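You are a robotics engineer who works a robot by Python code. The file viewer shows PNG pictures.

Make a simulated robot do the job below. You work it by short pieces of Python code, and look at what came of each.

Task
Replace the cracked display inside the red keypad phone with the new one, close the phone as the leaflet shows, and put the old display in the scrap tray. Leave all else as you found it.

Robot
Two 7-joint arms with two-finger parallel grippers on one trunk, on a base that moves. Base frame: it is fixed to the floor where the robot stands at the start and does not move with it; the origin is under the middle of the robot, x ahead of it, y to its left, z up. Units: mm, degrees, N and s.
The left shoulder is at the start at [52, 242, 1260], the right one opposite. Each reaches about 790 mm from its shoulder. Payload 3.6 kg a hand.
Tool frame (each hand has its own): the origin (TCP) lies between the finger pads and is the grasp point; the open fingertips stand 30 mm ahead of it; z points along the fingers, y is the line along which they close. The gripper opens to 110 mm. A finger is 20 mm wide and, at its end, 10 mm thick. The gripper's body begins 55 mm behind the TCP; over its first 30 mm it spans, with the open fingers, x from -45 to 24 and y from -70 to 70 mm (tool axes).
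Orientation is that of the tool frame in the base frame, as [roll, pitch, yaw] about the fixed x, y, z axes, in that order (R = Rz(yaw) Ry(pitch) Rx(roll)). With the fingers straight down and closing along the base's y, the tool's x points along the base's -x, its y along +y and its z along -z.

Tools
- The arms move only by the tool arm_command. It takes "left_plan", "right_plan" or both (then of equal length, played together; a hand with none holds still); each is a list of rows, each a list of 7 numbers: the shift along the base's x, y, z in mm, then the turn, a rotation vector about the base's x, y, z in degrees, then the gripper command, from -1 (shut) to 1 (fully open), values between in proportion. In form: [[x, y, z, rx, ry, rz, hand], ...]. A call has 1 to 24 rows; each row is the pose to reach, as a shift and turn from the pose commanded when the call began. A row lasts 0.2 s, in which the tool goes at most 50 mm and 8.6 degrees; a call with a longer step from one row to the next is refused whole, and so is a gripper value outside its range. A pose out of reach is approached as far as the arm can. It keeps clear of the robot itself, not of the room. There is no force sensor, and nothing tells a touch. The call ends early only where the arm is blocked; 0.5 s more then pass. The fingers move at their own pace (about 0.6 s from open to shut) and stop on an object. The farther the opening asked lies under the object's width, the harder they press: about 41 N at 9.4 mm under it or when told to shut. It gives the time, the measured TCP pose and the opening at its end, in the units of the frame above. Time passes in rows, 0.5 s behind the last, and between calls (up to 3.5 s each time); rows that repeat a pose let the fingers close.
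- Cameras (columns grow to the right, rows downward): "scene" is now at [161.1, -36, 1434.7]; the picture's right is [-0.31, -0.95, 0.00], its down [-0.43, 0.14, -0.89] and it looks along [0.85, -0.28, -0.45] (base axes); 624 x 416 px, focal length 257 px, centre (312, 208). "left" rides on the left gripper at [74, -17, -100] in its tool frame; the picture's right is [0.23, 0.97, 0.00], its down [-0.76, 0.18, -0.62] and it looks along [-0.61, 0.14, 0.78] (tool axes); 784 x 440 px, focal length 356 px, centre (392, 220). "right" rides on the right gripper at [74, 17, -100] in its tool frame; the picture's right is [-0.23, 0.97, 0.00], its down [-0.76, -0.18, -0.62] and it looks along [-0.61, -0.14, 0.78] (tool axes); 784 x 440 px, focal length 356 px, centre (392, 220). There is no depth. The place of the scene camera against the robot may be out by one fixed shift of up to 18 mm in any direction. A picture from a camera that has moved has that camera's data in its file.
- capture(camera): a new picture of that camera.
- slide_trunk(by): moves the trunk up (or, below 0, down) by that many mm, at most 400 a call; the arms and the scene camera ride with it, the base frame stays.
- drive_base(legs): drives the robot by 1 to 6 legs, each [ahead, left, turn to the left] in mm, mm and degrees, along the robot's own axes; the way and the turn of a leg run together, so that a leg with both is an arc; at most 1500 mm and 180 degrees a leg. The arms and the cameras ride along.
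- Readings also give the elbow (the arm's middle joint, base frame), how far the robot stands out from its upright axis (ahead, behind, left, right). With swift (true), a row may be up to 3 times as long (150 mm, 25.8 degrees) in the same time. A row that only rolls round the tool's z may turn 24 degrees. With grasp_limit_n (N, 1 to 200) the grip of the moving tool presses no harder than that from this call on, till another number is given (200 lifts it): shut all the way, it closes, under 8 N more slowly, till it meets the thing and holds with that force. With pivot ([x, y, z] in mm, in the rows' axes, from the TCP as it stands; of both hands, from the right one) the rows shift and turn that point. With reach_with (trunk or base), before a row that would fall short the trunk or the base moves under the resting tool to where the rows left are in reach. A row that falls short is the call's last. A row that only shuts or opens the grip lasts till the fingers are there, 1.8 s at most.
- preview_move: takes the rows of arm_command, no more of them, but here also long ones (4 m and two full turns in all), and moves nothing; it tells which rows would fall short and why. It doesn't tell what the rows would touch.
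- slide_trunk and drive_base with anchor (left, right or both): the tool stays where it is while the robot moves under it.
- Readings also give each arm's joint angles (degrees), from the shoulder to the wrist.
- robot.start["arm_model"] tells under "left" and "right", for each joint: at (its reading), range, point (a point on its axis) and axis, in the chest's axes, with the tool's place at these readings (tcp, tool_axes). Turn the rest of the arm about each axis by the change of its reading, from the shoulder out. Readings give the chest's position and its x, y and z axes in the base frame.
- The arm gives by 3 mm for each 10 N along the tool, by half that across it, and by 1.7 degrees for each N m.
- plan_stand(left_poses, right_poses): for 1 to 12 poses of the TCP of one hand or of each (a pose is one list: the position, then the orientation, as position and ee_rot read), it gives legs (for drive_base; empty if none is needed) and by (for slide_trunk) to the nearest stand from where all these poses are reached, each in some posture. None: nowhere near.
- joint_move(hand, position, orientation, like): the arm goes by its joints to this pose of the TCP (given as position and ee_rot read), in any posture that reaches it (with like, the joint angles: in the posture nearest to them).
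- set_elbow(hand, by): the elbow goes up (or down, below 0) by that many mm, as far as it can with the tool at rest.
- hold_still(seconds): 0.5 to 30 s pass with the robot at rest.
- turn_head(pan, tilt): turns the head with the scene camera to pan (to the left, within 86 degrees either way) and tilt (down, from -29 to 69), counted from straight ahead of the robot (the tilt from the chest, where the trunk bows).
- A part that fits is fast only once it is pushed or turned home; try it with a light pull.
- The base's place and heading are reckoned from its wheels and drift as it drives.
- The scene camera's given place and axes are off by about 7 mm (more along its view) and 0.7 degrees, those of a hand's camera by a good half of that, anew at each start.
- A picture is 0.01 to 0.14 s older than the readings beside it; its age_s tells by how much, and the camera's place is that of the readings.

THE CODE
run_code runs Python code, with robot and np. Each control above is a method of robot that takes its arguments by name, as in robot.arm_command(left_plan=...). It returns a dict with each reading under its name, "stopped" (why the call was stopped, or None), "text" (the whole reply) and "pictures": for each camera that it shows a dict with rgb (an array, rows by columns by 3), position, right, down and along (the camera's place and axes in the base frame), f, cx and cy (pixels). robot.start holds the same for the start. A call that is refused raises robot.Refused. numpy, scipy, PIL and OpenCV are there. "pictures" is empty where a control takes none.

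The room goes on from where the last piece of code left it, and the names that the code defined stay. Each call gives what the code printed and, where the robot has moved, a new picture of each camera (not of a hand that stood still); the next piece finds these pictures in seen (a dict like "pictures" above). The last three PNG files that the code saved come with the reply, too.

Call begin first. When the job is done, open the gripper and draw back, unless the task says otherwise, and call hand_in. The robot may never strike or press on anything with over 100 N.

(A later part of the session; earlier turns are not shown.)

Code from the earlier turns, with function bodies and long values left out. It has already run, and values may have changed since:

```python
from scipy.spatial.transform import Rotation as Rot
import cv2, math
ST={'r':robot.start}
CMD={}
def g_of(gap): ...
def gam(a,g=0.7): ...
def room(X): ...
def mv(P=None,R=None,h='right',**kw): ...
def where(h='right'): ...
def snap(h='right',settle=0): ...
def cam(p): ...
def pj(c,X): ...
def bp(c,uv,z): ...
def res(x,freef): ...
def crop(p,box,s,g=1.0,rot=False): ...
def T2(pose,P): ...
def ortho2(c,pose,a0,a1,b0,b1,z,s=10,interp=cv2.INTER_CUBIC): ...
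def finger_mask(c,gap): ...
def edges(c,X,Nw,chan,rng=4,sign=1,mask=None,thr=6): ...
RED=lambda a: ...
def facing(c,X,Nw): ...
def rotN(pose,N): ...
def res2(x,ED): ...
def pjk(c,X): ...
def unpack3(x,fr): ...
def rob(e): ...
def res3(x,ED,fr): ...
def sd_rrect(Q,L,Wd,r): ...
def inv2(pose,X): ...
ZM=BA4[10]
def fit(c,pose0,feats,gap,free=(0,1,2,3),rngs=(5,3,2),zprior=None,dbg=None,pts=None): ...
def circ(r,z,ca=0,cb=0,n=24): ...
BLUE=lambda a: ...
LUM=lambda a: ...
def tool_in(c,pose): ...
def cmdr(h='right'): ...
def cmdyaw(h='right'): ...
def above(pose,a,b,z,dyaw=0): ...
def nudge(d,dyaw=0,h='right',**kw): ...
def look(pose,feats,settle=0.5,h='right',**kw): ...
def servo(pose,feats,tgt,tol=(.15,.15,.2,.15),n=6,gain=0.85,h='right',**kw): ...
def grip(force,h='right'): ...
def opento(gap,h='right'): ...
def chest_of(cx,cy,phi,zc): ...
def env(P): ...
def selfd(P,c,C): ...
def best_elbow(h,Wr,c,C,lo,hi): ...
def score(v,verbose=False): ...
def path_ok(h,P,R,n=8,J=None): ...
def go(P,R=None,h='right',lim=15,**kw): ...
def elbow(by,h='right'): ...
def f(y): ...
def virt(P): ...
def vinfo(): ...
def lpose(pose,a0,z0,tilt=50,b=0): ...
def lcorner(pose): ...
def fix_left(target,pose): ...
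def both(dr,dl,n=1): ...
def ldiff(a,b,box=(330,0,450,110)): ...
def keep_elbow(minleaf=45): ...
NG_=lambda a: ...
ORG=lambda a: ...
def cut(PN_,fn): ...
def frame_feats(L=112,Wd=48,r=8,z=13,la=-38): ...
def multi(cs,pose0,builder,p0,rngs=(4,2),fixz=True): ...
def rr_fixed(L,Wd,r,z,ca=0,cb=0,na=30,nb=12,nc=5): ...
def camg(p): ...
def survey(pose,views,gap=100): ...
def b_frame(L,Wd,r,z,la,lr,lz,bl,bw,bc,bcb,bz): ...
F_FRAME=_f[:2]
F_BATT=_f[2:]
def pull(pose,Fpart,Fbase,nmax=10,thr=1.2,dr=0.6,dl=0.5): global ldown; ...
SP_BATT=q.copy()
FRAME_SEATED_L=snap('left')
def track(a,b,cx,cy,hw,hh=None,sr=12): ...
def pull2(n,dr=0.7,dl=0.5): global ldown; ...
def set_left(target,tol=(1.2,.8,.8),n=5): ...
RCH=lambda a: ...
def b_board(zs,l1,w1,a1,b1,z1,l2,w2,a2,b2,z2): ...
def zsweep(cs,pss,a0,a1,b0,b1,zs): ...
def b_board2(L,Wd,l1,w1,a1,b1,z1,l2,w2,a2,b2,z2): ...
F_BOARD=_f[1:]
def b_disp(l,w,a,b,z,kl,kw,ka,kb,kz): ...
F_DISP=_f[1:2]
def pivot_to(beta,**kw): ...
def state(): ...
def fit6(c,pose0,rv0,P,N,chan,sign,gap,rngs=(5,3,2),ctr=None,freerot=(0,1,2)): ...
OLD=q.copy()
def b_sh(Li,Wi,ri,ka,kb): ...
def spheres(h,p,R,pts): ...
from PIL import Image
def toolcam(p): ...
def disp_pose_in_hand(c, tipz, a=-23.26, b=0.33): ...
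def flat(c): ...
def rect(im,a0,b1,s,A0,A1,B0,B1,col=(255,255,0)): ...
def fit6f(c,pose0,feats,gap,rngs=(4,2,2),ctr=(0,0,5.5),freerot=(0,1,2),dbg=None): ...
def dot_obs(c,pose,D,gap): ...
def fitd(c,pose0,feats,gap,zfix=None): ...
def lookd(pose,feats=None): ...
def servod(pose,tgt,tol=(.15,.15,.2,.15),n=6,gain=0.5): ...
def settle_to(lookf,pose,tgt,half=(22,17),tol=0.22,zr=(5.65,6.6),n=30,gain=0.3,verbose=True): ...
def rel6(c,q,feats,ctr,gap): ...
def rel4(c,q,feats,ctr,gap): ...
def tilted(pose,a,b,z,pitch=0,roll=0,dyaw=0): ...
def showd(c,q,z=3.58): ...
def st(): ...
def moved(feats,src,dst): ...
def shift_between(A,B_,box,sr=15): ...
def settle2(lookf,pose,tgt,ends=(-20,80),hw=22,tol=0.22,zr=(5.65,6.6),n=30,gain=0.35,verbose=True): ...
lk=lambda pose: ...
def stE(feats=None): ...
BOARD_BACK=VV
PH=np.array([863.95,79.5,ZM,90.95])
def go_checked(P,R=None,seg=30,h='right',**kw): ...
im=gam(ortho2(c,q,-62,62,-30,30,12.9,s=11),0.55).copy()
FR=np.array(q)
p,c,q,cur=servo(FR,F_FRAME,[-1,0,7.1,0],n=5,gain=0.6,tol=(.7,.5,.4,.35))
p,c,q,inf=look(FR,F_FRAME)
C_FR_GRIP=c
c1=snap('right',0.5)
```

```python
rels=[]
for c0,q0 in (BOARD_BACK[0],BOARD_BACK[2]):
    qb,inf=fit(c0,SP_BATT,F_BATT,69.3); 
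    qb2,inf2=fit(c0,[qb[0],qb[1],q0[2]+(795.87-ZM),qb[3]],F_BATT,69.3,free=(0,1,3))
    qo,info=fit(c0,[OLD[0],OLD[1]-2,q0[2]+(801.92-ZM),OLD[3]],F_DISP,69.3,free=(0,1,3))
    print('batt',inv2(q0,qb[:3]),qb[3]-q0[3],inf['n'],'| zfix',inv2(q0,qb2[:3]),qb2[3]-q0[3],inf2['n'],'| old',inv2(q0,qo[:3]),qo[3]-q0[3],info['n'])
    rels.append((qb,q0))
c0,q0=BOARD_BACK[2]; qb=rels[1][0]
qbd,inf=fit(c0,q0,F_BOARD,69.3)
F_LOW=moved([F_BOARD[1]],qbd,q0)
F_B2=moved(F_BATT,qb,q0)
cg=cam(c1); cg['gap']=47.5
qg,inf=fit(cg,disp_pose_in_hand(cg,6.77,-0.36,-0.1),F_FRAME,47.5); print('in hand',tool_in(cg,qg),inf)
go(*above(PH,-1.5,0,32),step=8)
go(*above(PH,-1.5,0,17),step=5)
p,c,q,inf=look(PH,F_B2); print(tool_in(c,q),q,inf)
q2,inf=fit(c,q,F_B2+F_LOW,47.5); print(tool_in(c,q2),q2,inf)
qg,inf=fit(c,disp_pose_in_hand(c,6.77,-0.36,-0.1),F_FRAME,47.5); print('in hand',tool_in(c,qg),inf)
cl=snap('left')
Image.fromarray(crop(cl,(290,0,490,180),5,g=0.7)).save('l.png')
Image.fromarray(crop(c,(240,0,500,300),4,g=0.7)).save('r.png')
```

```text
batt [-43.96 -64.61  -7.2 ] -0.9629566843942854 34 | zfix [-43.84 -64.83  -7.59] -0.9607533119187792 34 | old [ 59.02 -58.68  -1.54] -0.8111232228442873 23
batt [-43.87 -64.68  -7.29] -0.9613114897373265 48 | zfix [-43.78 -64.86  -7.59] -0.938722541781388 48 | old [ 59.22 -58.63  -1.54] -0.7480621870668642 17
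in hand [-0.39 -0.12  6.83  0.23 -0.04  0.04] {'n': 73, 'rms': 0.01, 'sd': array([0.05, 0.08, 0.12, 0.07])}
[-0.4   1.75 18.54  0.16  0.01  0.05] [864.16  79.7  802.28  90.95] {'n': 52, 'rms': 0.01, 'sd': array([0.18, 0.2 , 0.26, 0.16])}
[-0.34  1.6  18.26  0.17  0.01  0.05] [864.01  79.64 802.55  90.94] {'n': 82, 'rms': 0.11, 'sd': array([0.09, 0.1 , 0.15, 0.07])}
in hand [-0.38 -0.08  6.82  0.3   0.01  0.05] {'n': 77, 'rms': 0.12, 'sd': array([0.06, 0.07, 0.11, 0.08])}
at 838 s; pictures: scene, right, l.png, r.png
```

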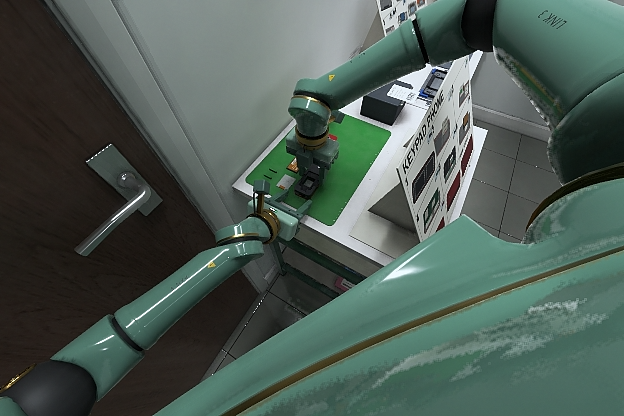

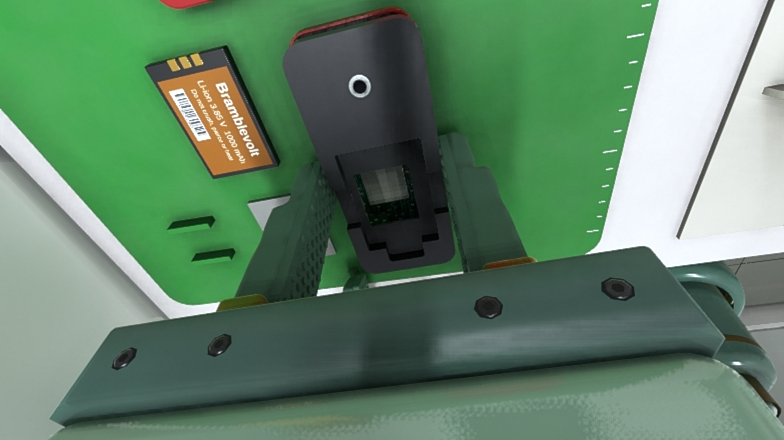

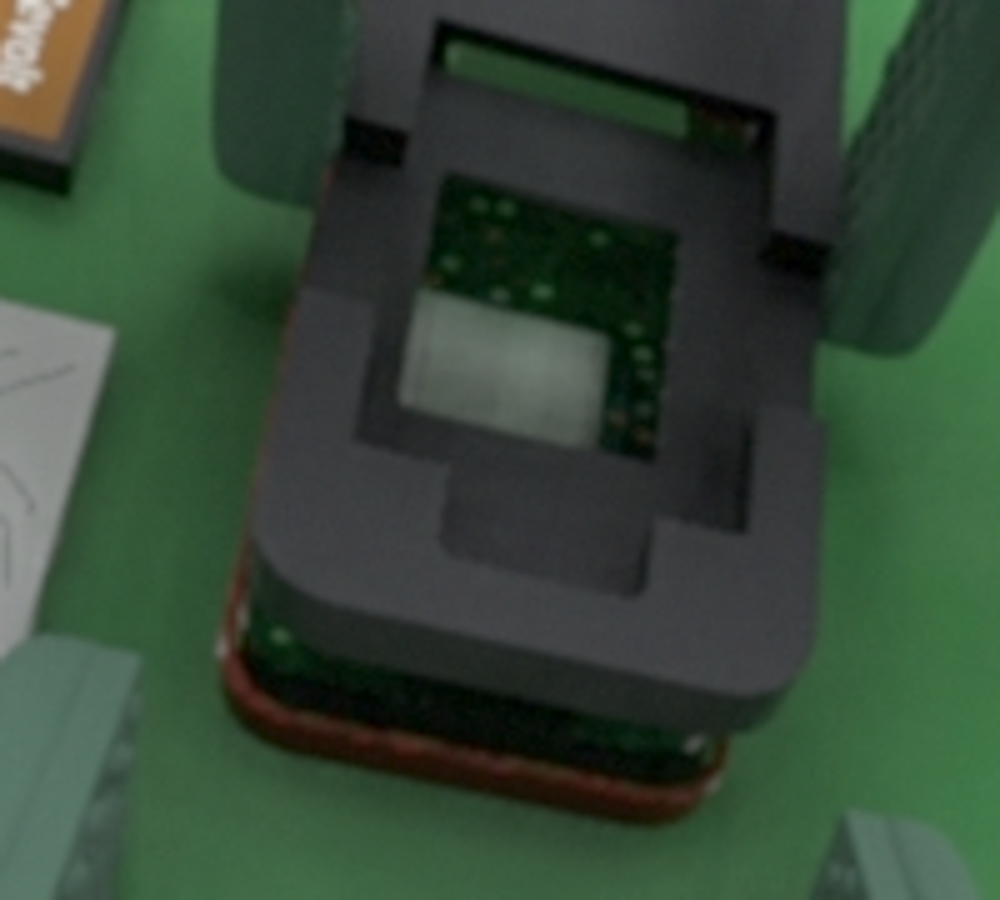

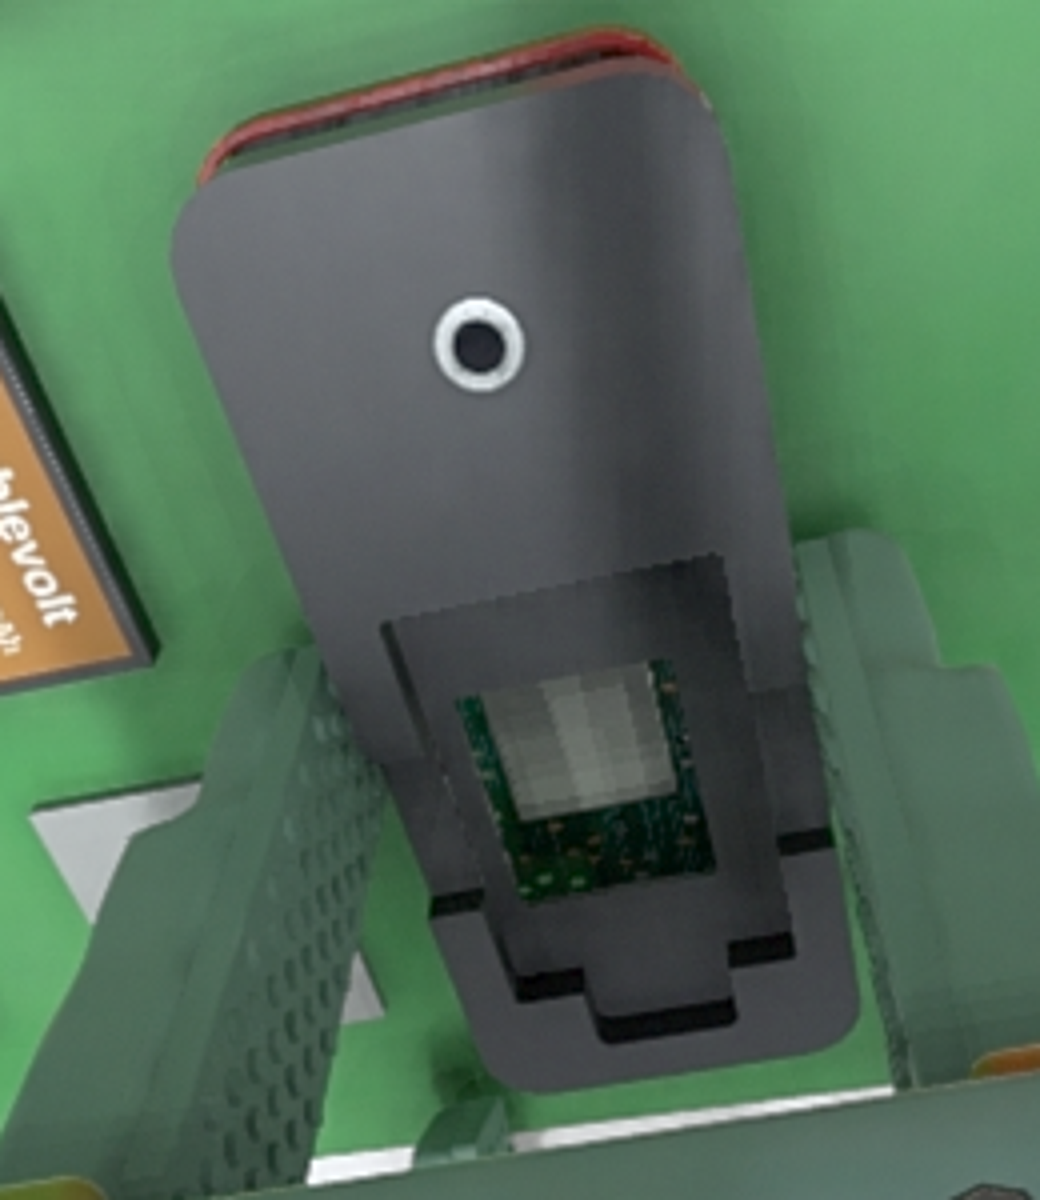

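```python
F_ENV2=F_B2+F_LOW
lk2=lambda pose: look(pose,F_ENV2)
cur=tool_in(c,q2)
nudge(rotN(q,np.array([-0.38,-0.1,12.5])-cur[:3]),step=2)
p,c,q,cur=settle2(lk2,PH,[-0.38,-0.1,9.0,0.27],ends=(-55,55),tol=0.3,zr=(8.2,9.8),n=22)
cl=snap('left')
Image.fromarray(crop(cl,(290,0,490,180),5,g=0.7)).save('l.png')
Image.fromarray(crop(c,(240,0,500,300),4,g=0.7)).save('r.png')
```

```text
[ 0.23 -0.2  12.02  0.22 -0.02 -0.03] 0.62 [863.74  79.51  90.93]
   [-0.14 -0.54  9.42  0.28 -0.03 -0.  ] 0.45 [864.66  80.09  90.84]
   [-0.08  0.68  9.    0.23  0.01  0.  ] 0.82 [864.37  79.86  90.9 ]
   [-0.05  0.6   9.01  0.27  0.01  0.  ] 0.7 [864.32  79.88  90.87]
   [-0.05  0.61  9.    0.26  0.01 -0.  ] 0.72 [864.34  79.89  90.87]
   [-0.06  0.6   8.99  0.25  0.01  0.  ] 0.72 [864.33  79.89  90.88]
   [-0.12 -0.79  9.17  0.22  0.01  0.05] 0.73 [864.02  80.52  90.85]
   [-0.08 -0.93  8.88  0.23  0.   -0.  ] 0.86 [863.92  80.67  90.91]
   [-0.12 -0.91  8.91  0.23  0.   -0.  ] 0.85 [863.94  80.72  90.91]
   [-0.11 -0.93  8.91  0.22  0.   -0.  ] 0.87 [863.93  80.71  90.92]
   [-0.95 -0.35  9.34  0.23  0.02 -0.02] 0.57 [864.07  79.97  90.91]
   [-0.88 -0.38  9.31  0.25  0.02 -0.02] 0.5 [864.08  79.91  90.89]
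   [-0.88 -0.36  9.33  0.23  0.02 -0.02] 0.51 [864.1   79.92  90.91]
   [-0.89  0.82  8.84  0.24  0.05  0.02] 0.95 [864.47  80.32  90.87]
   [-0.5   0.17  9.36  0.21 -0.04 -0.02] 0.33 [863.99  80.56  90.9 ]
   [-0.5   0.21  9.32  0.22 -0.04 -0.02] 0.36 [863.98  80.55  90.88]
   [-0.46  0.19  9.33  0.21 -0.04 -0.02] 0.35 [864.01  80.52  90.89]
   [-0.46  0.17  9.3   0.2  -0.04 -0.02] 0.34 [863.99  80.52  90.9 ]
   [-0.47  0.18  9.31  0.2  -0.04 -0.02] 0.35 [864.    80.53  90.9 ]
   [ 0.12  0.36  8.71  0.24 -0.04  0.  ] 0.51 [865.15  80.06  90.91]
   [-0.17  0.04  9.17  0.21 -0.04  0.05] 0.22 [865.1   79.98  90.94]
OK after 20
at 857 s; pictures: scene, right, l.png, r.png
```

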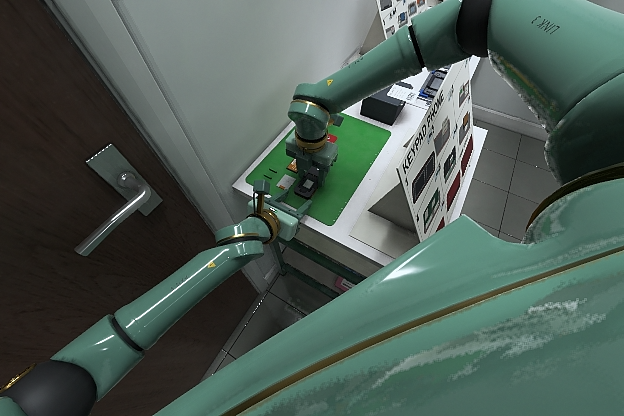

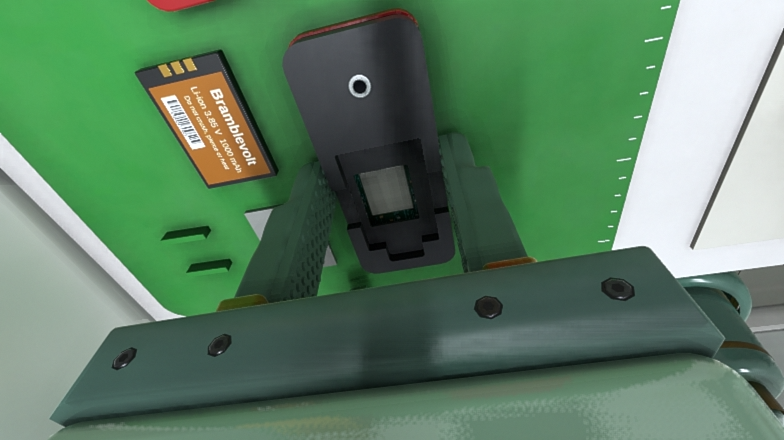

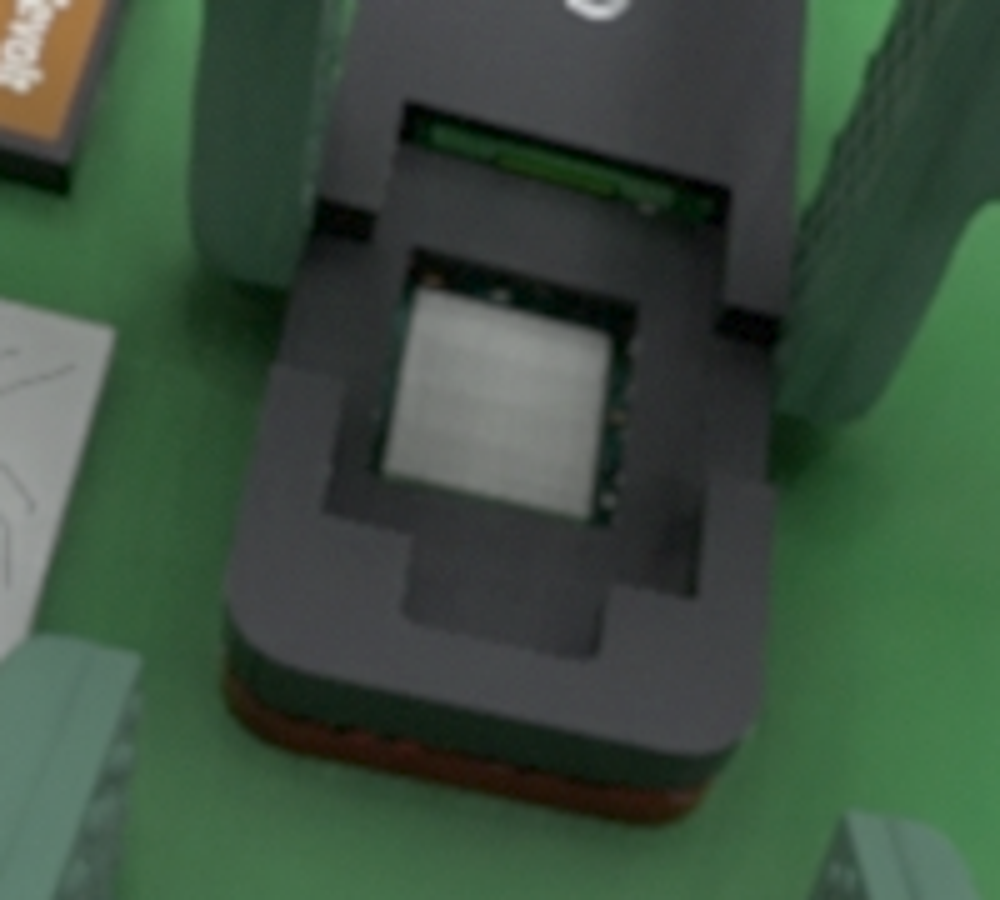

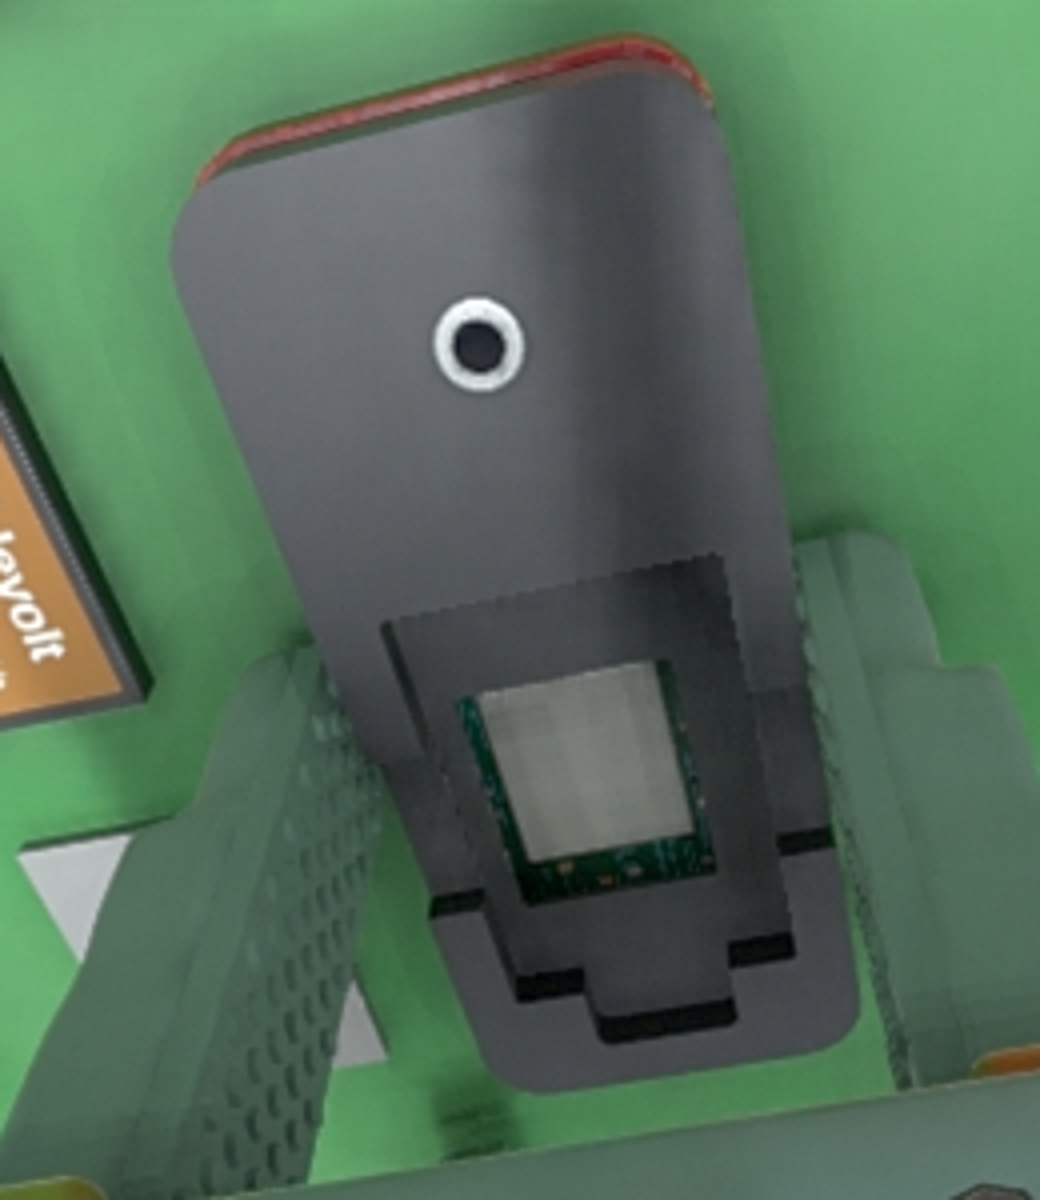

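```python
zc=cur[2]
for k in range(5):
    e=np.array([-0.38,-0.1])-cur[:2]
    nudge(rotN(PH,np.r_[e*0.3,-0.7])); zc-=0.7
    p,c,q,cur,lag=stE(F_ENV2); qb_,inf=fit(c,q,F_B2,47.5); ql_,infl=fit(c,q,F_LOW,47.5,free=(0,1))
    print(cur,round(zc,2),lag,track(C_FR_GRIP,p,359,88,18,18),'can shift',inv2(q,ql_[:3])[:2])
    if cur[2]-zc>0.9: break
cl=snap('left')
Image.fromarray(crop(cl,(290,0,490,180),5,g=0.7)).save('l.png')
Image.fromarray(crop(c,(240,0,500,300),4,g=0.7)).save('r.png')
```

```text
[ 0.1   0.14  8.35  0.23 -0.04  0.  ] 8.47 [ 0.74 -1.48 -0.67] [-0.02 -0.05] can shift [0.01 0.  ]
[-0.58 -0.32  7.43  0.24 -0.03  0.03] 7.77 [ 1.72 -1.42 -0.27] [-0.02 -0.06] can shift [0.01 0.  ]
[-0.84 -0.64  6.87  0.23 -0.03  0.03] 7.07 [ 1.15 -1.66  0.03] [-0.03 -0.05] can shift [ 0.01 -0.  ]
[-0.89  0.04  6.84  0.17 -0.03  0.11] 6.37 [ 1.68 -2.13 -1.77] [-0.03 -0.04] can shift [-0. -0.]
[-0.84 -0.02  6.69  0.27 -0.11  0.14] 5.67 [ 1.72 -2.17 -2.47] [-0.03 -0.06] can shift [ 0.02 -0.  ]
at 862 s; pictures: scene, l.png, r.png
```

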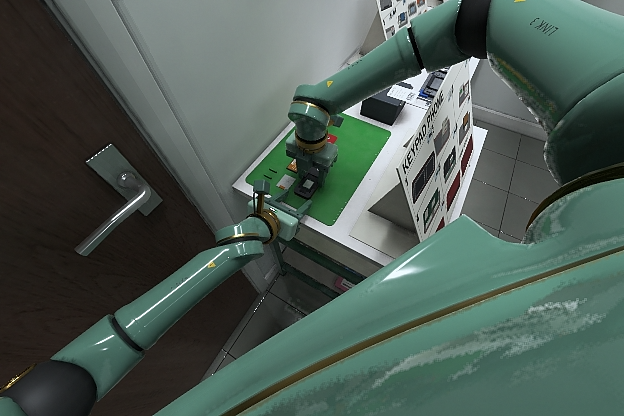

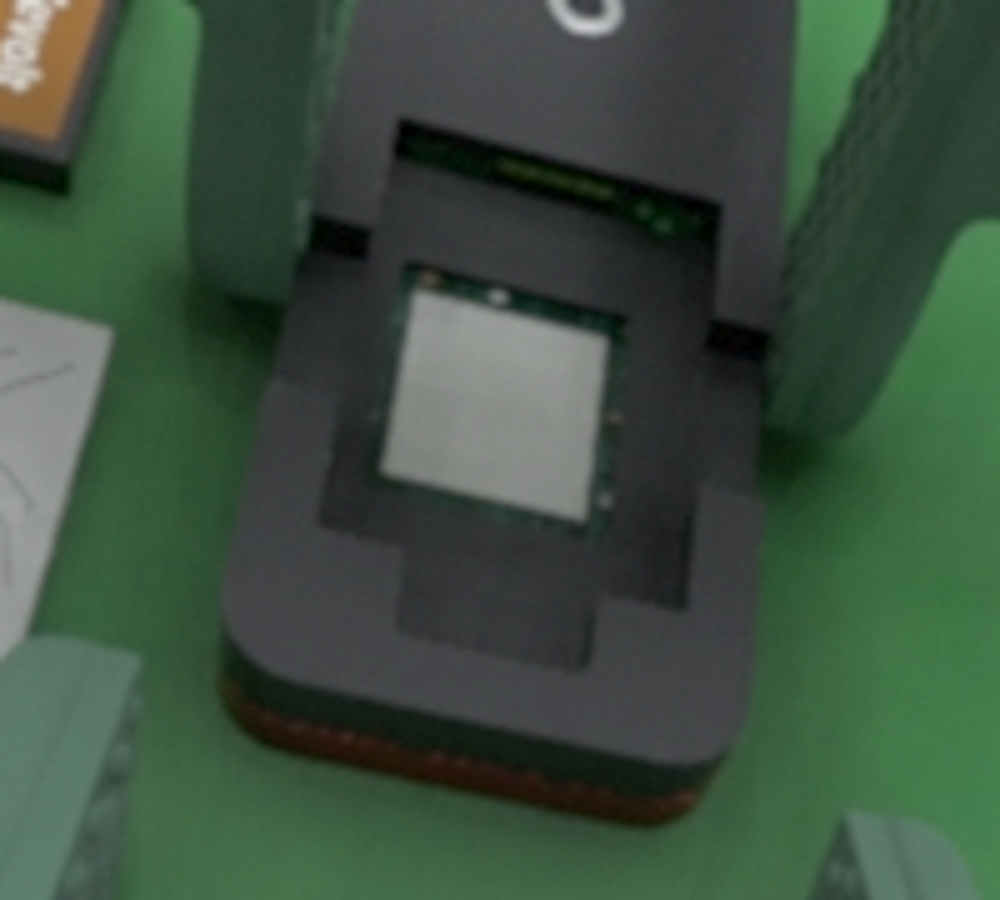

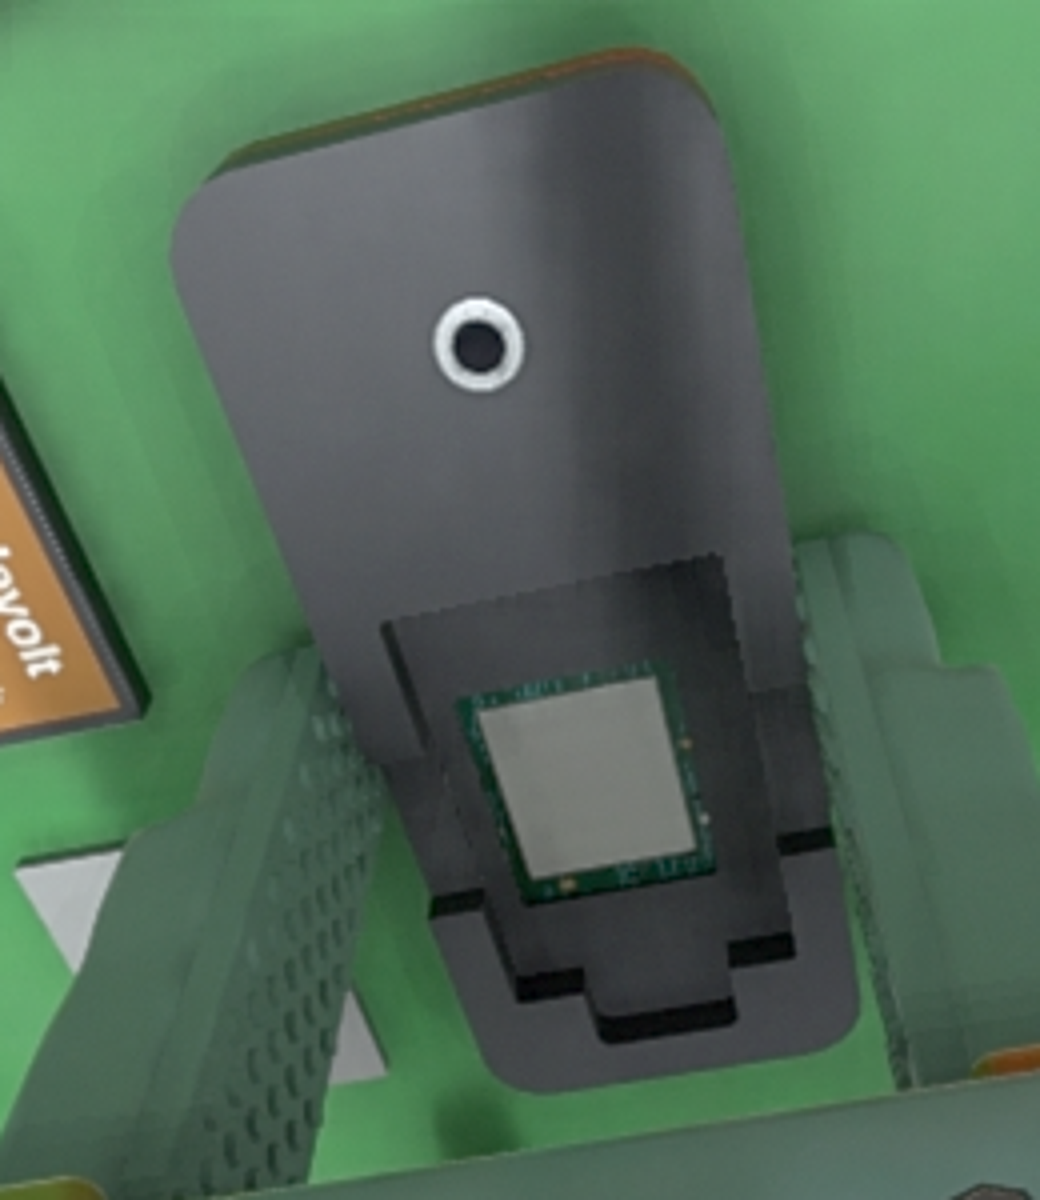

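```python
nudge([0,0,0.7])
for k in range(8):
    p,c,q,cur,lag=stE(F_ENV2); ql_,infl=fit(c,q,F_LOW,47.5,free=(0,1)); qb_,inf=fit(c,q,F_B2,47.5)
    rel=tool_in(c,np.r_[ql_[:2],q[2:]])
    print(cur,lag,'rel to can',rel[:2],'batt only',tool_in(c,qb_)[:4])
    e=np.array([-0.38,-0.1])-rel[:2]
    if abs(e).max()<0.2: break
    nudge(rotN(PH,np.r_[e*0.5,0]))
```

```text
[-0.74 -0.07  6.57  0.4  -0.11  0.13] [ 1.72 -2.37 -1.77] rel to can [-0.79 -0.07] batt only [-0.47 -0.09  6.78  0.13]
[-0.51 -0.14  6.3   0.57 -0.1   0.11] [ 1.73 -3.17 -0.97] rel to can [-0.6  -0.15] batt only [-0.14 -0.    6.84  0.16]
[-0.34 -0.2   6.06  0.66 -0.04  0.1 ] [ 1.91 -3.26 -0.97] rel to can [-0.44 -0.23] batt only [0.11 0.06 6.9  0.14]
at 865 s; pictures: scene
```

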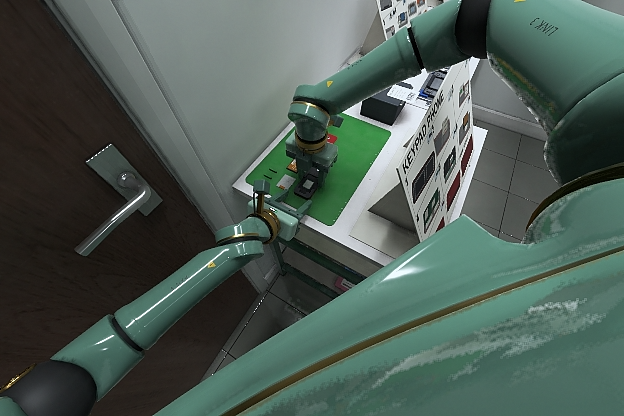

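```python
def can_rel(c,tipz=6.8):
    ps=disp_pose_in_hand(c,tipz,-0.38,-0.1); ps[3]-=0.27
    ql,inf=fit(c,ps,F_LOW,47.5,free=(0,1,3)); return tool_in(c,ql)[:4],inf
print(can_rel(c))
ps=disp_pose_in_hand(c,6.8,-0.38,-0.1); ps[3]-=0.27
im=gam(ortho2(c,ps,-62,-40,-30,30,5.5,s=16),0.55).copy()
Image.fromarray(np.rot90(im,-1).copy()).save('o.png')
cl=snap('left')
a=crop(cl,(290,0,490,180),4,g=0.6)
print(type(FRAME_SEATED_L))
b=crop(FRAME_SEATED_L,(290,50,490,230),4,g=0.6)
Image.fromarray(np.hstack([a,b])).save('l.png')
```

```text
(array([-0.93,  0.01,  6.8 ,  0.23]), {'n': 44, 'rms': 0.12, 'sd': array([0.1 , 0.07, 0.36])})
<class 'dict'>
at 865 s; pictures: o.png, l.png
```

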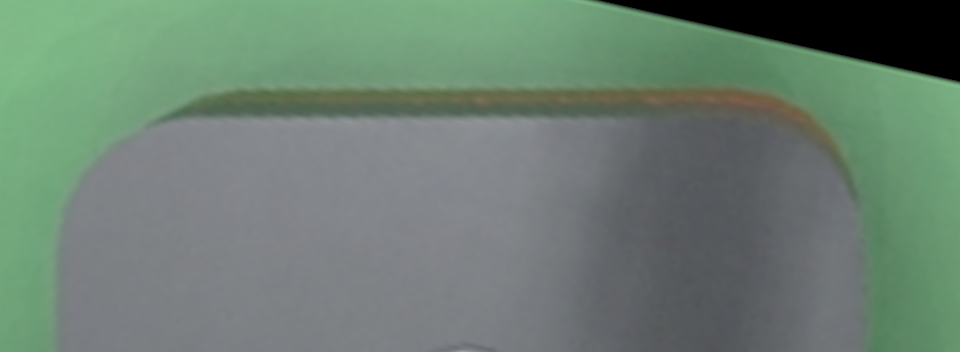

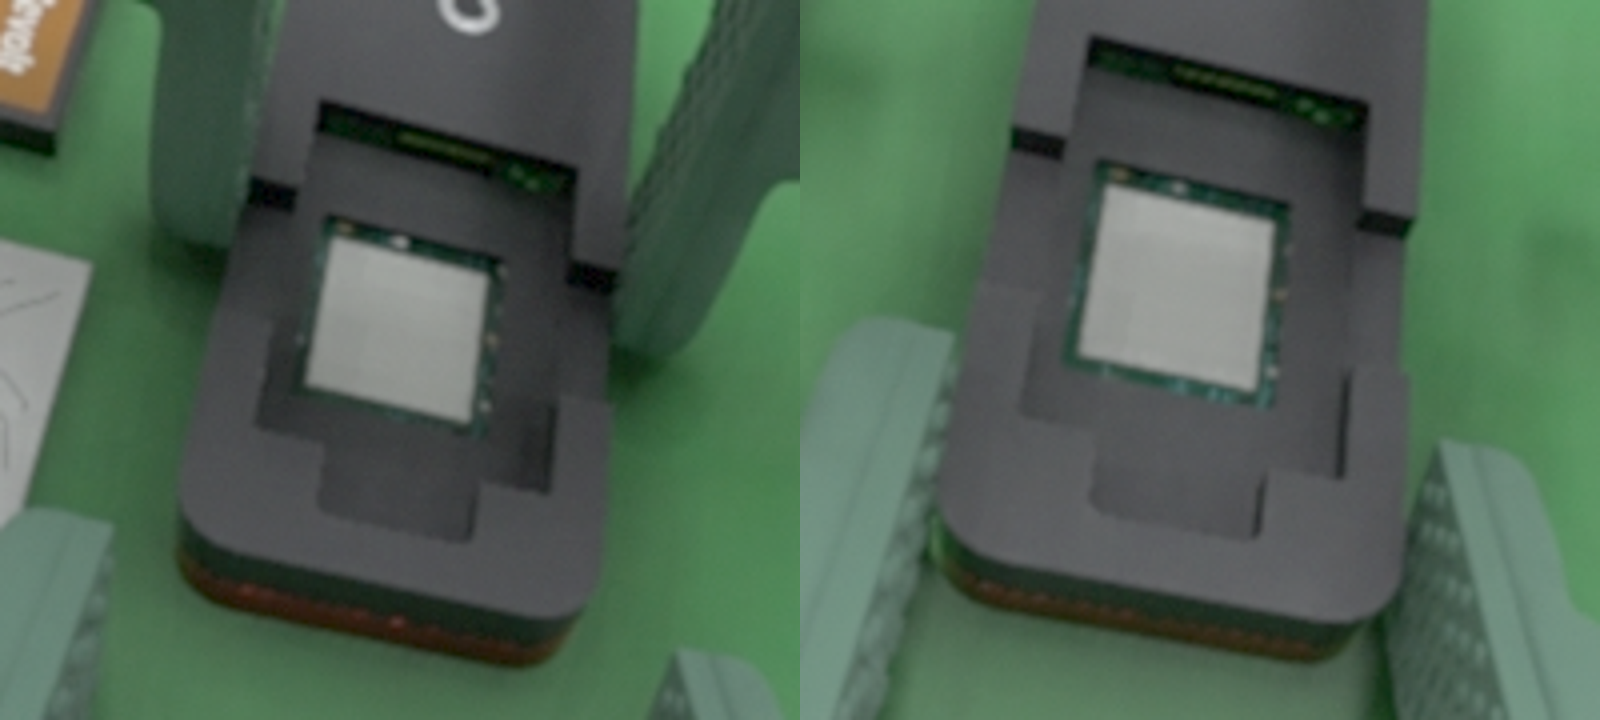

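```python
nudge([0,0,2.2],step=1)
p,c,q,inf=look(PH,F_B2); print('batt',tool_in(c,q))
ql,inf=fit(c,q,F_LOW,47.5,free=(0,1)); print('can',tool_in(c,ql),inf, 'shell moved',inv2(q,ql[:3]))
ql3,inf=fit(c,q,F_LOW,47.5,free=(0,1,3)); print('can3',tool_in(c,ql3),inf)
cl=snap('left')
Image.fromarray(crop(cl,(290,0,490,180),5,g=0.6)).save('l.png')
```

```text
batt [ 0.36  0.18  8.44  0.16 -0.02  0.06]
can [-2.01  0.28  8.44  0.16 -0.02  0.06] {'n': 44, 'rms': 0.26, 'sd': array([0.09, 0.09])} shell moved [ 2.37 -0.11  0.  ]
can3 [-2.01  0.28  8.44  0.17 -0.02  0.06] {'n': 44, 'rms': 0.26, 'sd': array([0.14, 0.1 , 0.61])}
at 866 s; pictures: scene, l.png
```

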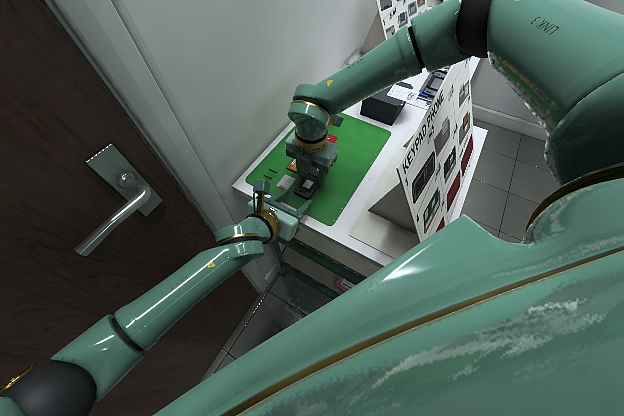

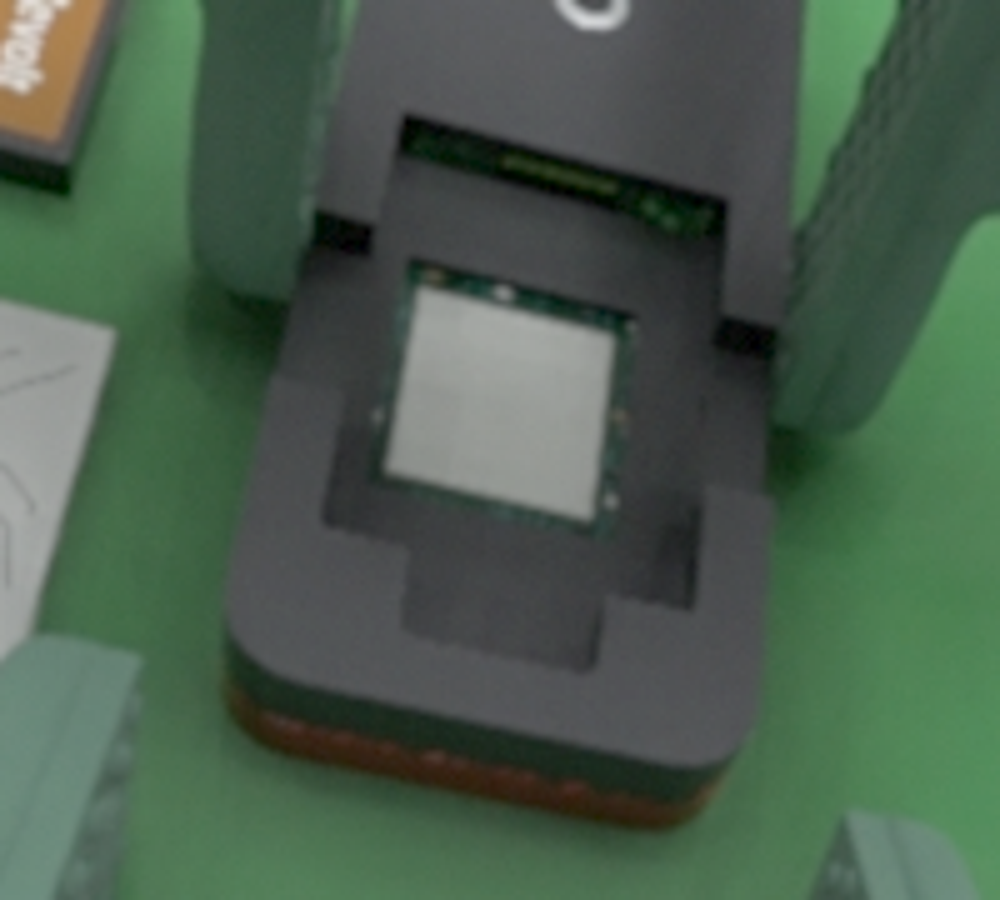

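```python
print(can_rel(c))
nudge([0,0,-2.2],step=1)
for k in range(4):
    nudge([0,0,-1.2],step=0.6)
    p,c,q,cur,lag=stE(F_B2); print(cur,lag,can_rel(c)[0],track(C_FR_GRIP,p,359,88,18,18))
cl=snap('left')
Image.fromarray(crop(cl,(290,0,490,180),5,g=0.6)).save('l.png')
nudge([0,0,4.8],step=1.2)
p,c,q,cur,lag=stE(F_B2); print(cur,lag,can_rel(c)[0],track(C_FR_GRIP,p,359,88,18,18))
```

```text
(array([-0.94,  0.  ,  6.8 ,  0.23]), {'n': 44, 'rms': 0.1, 'sd': array([0.1 , 0.07, 0.36])})
[-0.02  0.04  6.85  0.19 -0.02  0.02] [ 1.91 -1.46 -3.27] [-0.96  0.01  6.8   0.2 ] [-0.02 -0.06]
[-0.11 -0.28  6.81  0.12 -0.03  0.07] [ 1.61 -1.36 -4.37] [-0.95  0.01  6.8   0.18] [-0.02 -0.06]
[-0.05 -0.77  6.68  0.1  -0.04  0.07] [ 1.31 -1.86 -3.17] [-0.97 -0.01  6.8   0.25] [-0.02 -0.05]
[ 0.01 -0.86  6.56  0.13 -0.21  0.03] [ 1.31 -1.96 -4.37] [-0.97  0.03  6.8   0.21] [-0.04 -0.04]
[-0.63 -0.27  6.86  0.2  -0.1  -0.04] [ 1.91 -1.36  0.13] [-0.97  0.02  6.8   0.2 ] [-0.05 -0.01]
at 873 s; pictures: scene, l.png
```

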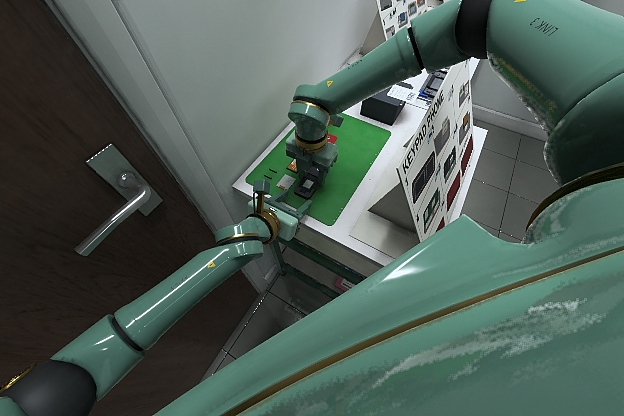

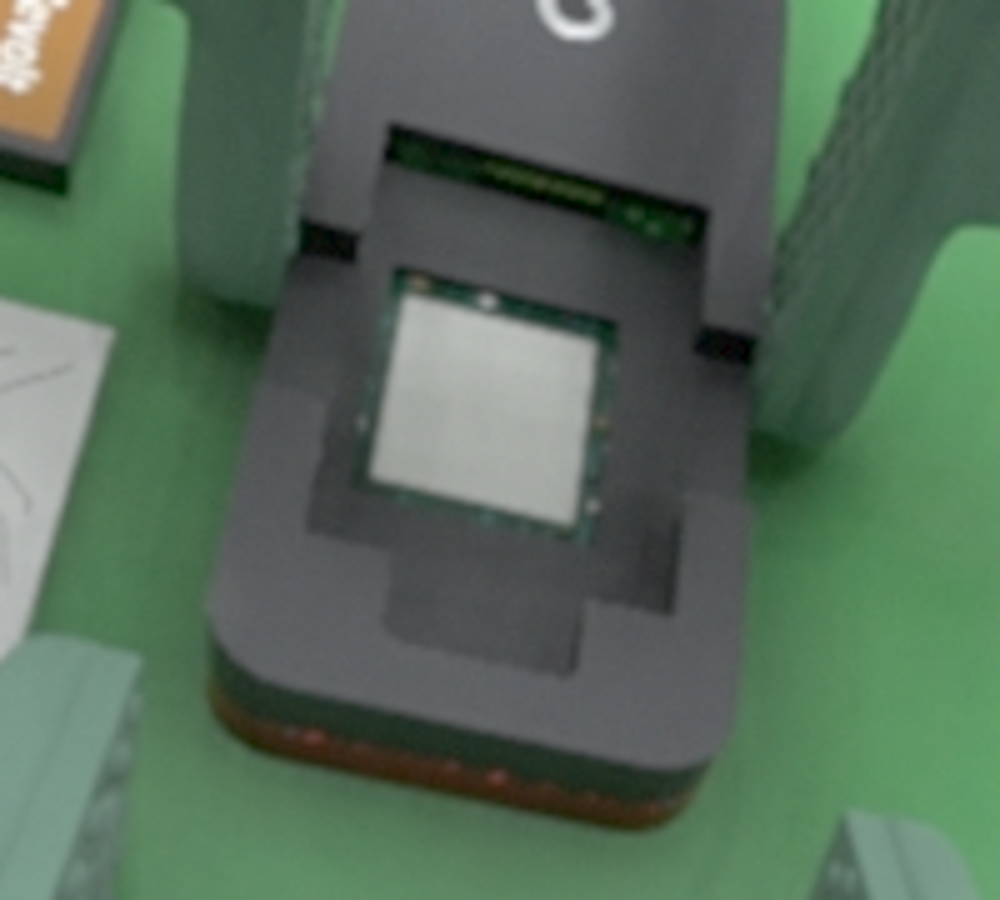

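```python
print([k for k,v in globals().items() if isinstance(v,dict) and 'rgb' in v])
r=mv(g=g_of(56),hold=3); print(r['right_finger_gap'])
nudge([0,0,16],step=5)
mv(g=g_of(90),hold=3)
VV=[]
for (a,b,z,dy) in [(0,0,28,0),(-35,0,28,0),(-20,-20,28,80),(10,-20,28,100)]:
    keep_elbow()
    go_checked(*above(PH,a,b,z,dy),step=10,seg=40)
    p,c,q,inf=look(PH,F_FRAME); VV.append((c,q)); print(q,inf)
where('right')
```

```text
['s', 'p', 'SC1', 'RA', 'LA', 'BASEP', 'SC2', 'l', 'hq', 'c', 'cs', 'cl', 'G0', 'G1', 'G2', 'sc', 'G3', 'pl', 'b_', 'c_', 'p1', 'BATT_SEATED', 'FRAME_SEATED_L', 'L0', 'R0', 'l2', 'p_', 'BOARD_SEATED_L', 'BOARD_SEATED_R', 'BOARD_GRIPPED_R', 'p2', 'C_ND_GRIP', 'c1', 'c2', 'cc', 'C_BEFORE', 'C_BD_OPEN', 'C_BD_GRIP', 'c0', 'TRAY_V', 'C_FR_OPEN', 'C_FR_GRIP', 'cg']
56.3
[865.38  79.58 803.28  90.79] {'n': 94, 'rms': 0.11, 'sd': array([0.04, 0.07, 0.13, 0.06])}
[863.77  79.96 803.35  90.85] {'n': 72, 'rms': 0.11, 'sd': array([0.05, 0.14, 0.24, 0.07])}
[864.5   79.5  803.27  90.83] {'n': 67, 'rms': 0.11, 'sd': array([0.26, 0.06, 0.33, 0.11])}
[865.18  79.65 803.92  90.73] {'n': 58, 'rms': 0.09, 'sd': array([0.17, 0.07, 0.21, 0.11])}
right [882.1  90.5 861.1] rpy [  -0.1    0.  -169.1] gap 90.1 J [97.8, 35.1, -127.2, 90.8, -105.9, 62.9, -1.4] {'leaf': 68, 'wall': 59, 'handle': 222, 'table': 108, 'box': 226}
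at 883 s; pictures: scene, right
```

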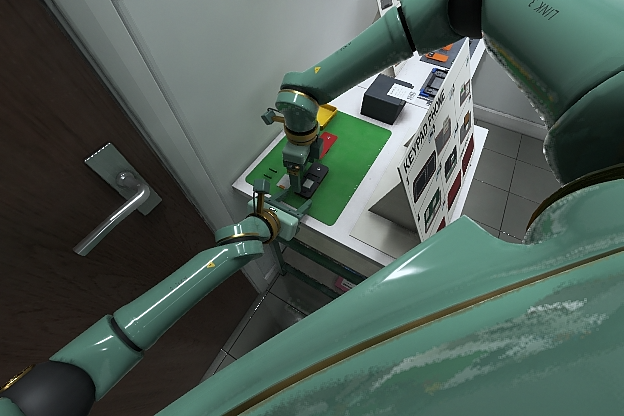

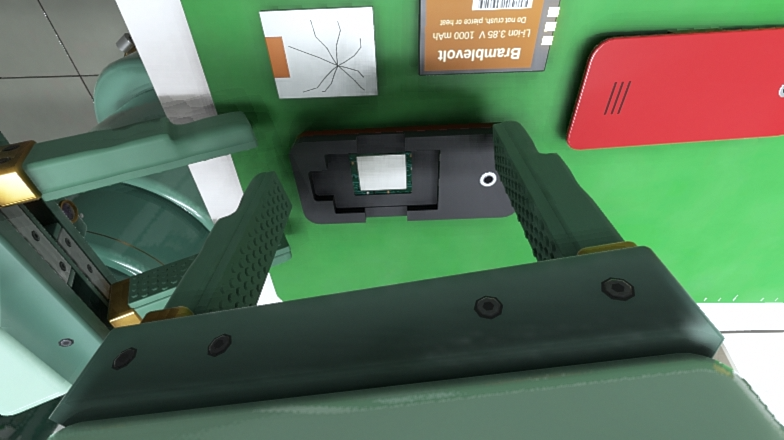

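```python
nudge([0,-25,6],step=8)
PH=np.array([864.7,79.7,ZM,90.8])
ims=[]
c_,q_=VV[1]
im=gam(ortho2(c_,q_,-64,-46,-30,30,5.5,s=20),0.5).copy()
for z,col in ((12.9,(255,255,0)),(5.5,(0,255,255)),(0,(255,0,255))):
    X=T2(q_,[[-56,-14,z],[-56,14,z]]); Y=bp(c_,pj(c_,X),q_[2]+5.5); Y=np.array([inv2(q_,y) for y in Y])
    for y in Y: cv2.line(im,(int(round((y[0]+64)*20)),int((30-y[1])*20)-25),(int(round((y[0]+64)*20)),int((30-y[1])*20)+25),col,1)
Image.fromarray(np.rot90(im,-1).copy()).save('o.png')
c_,q_=VV[3]
Image.fromarray(np.vstack([crop(VV[3][0],(280,110,520,180),6,g=0.5),crop(VV[2][0],(200,90,440,190),6,g=0.5)])).save('r.png')
```

```text
at 885 s; pictures: scene, right, o.png, r.png
```

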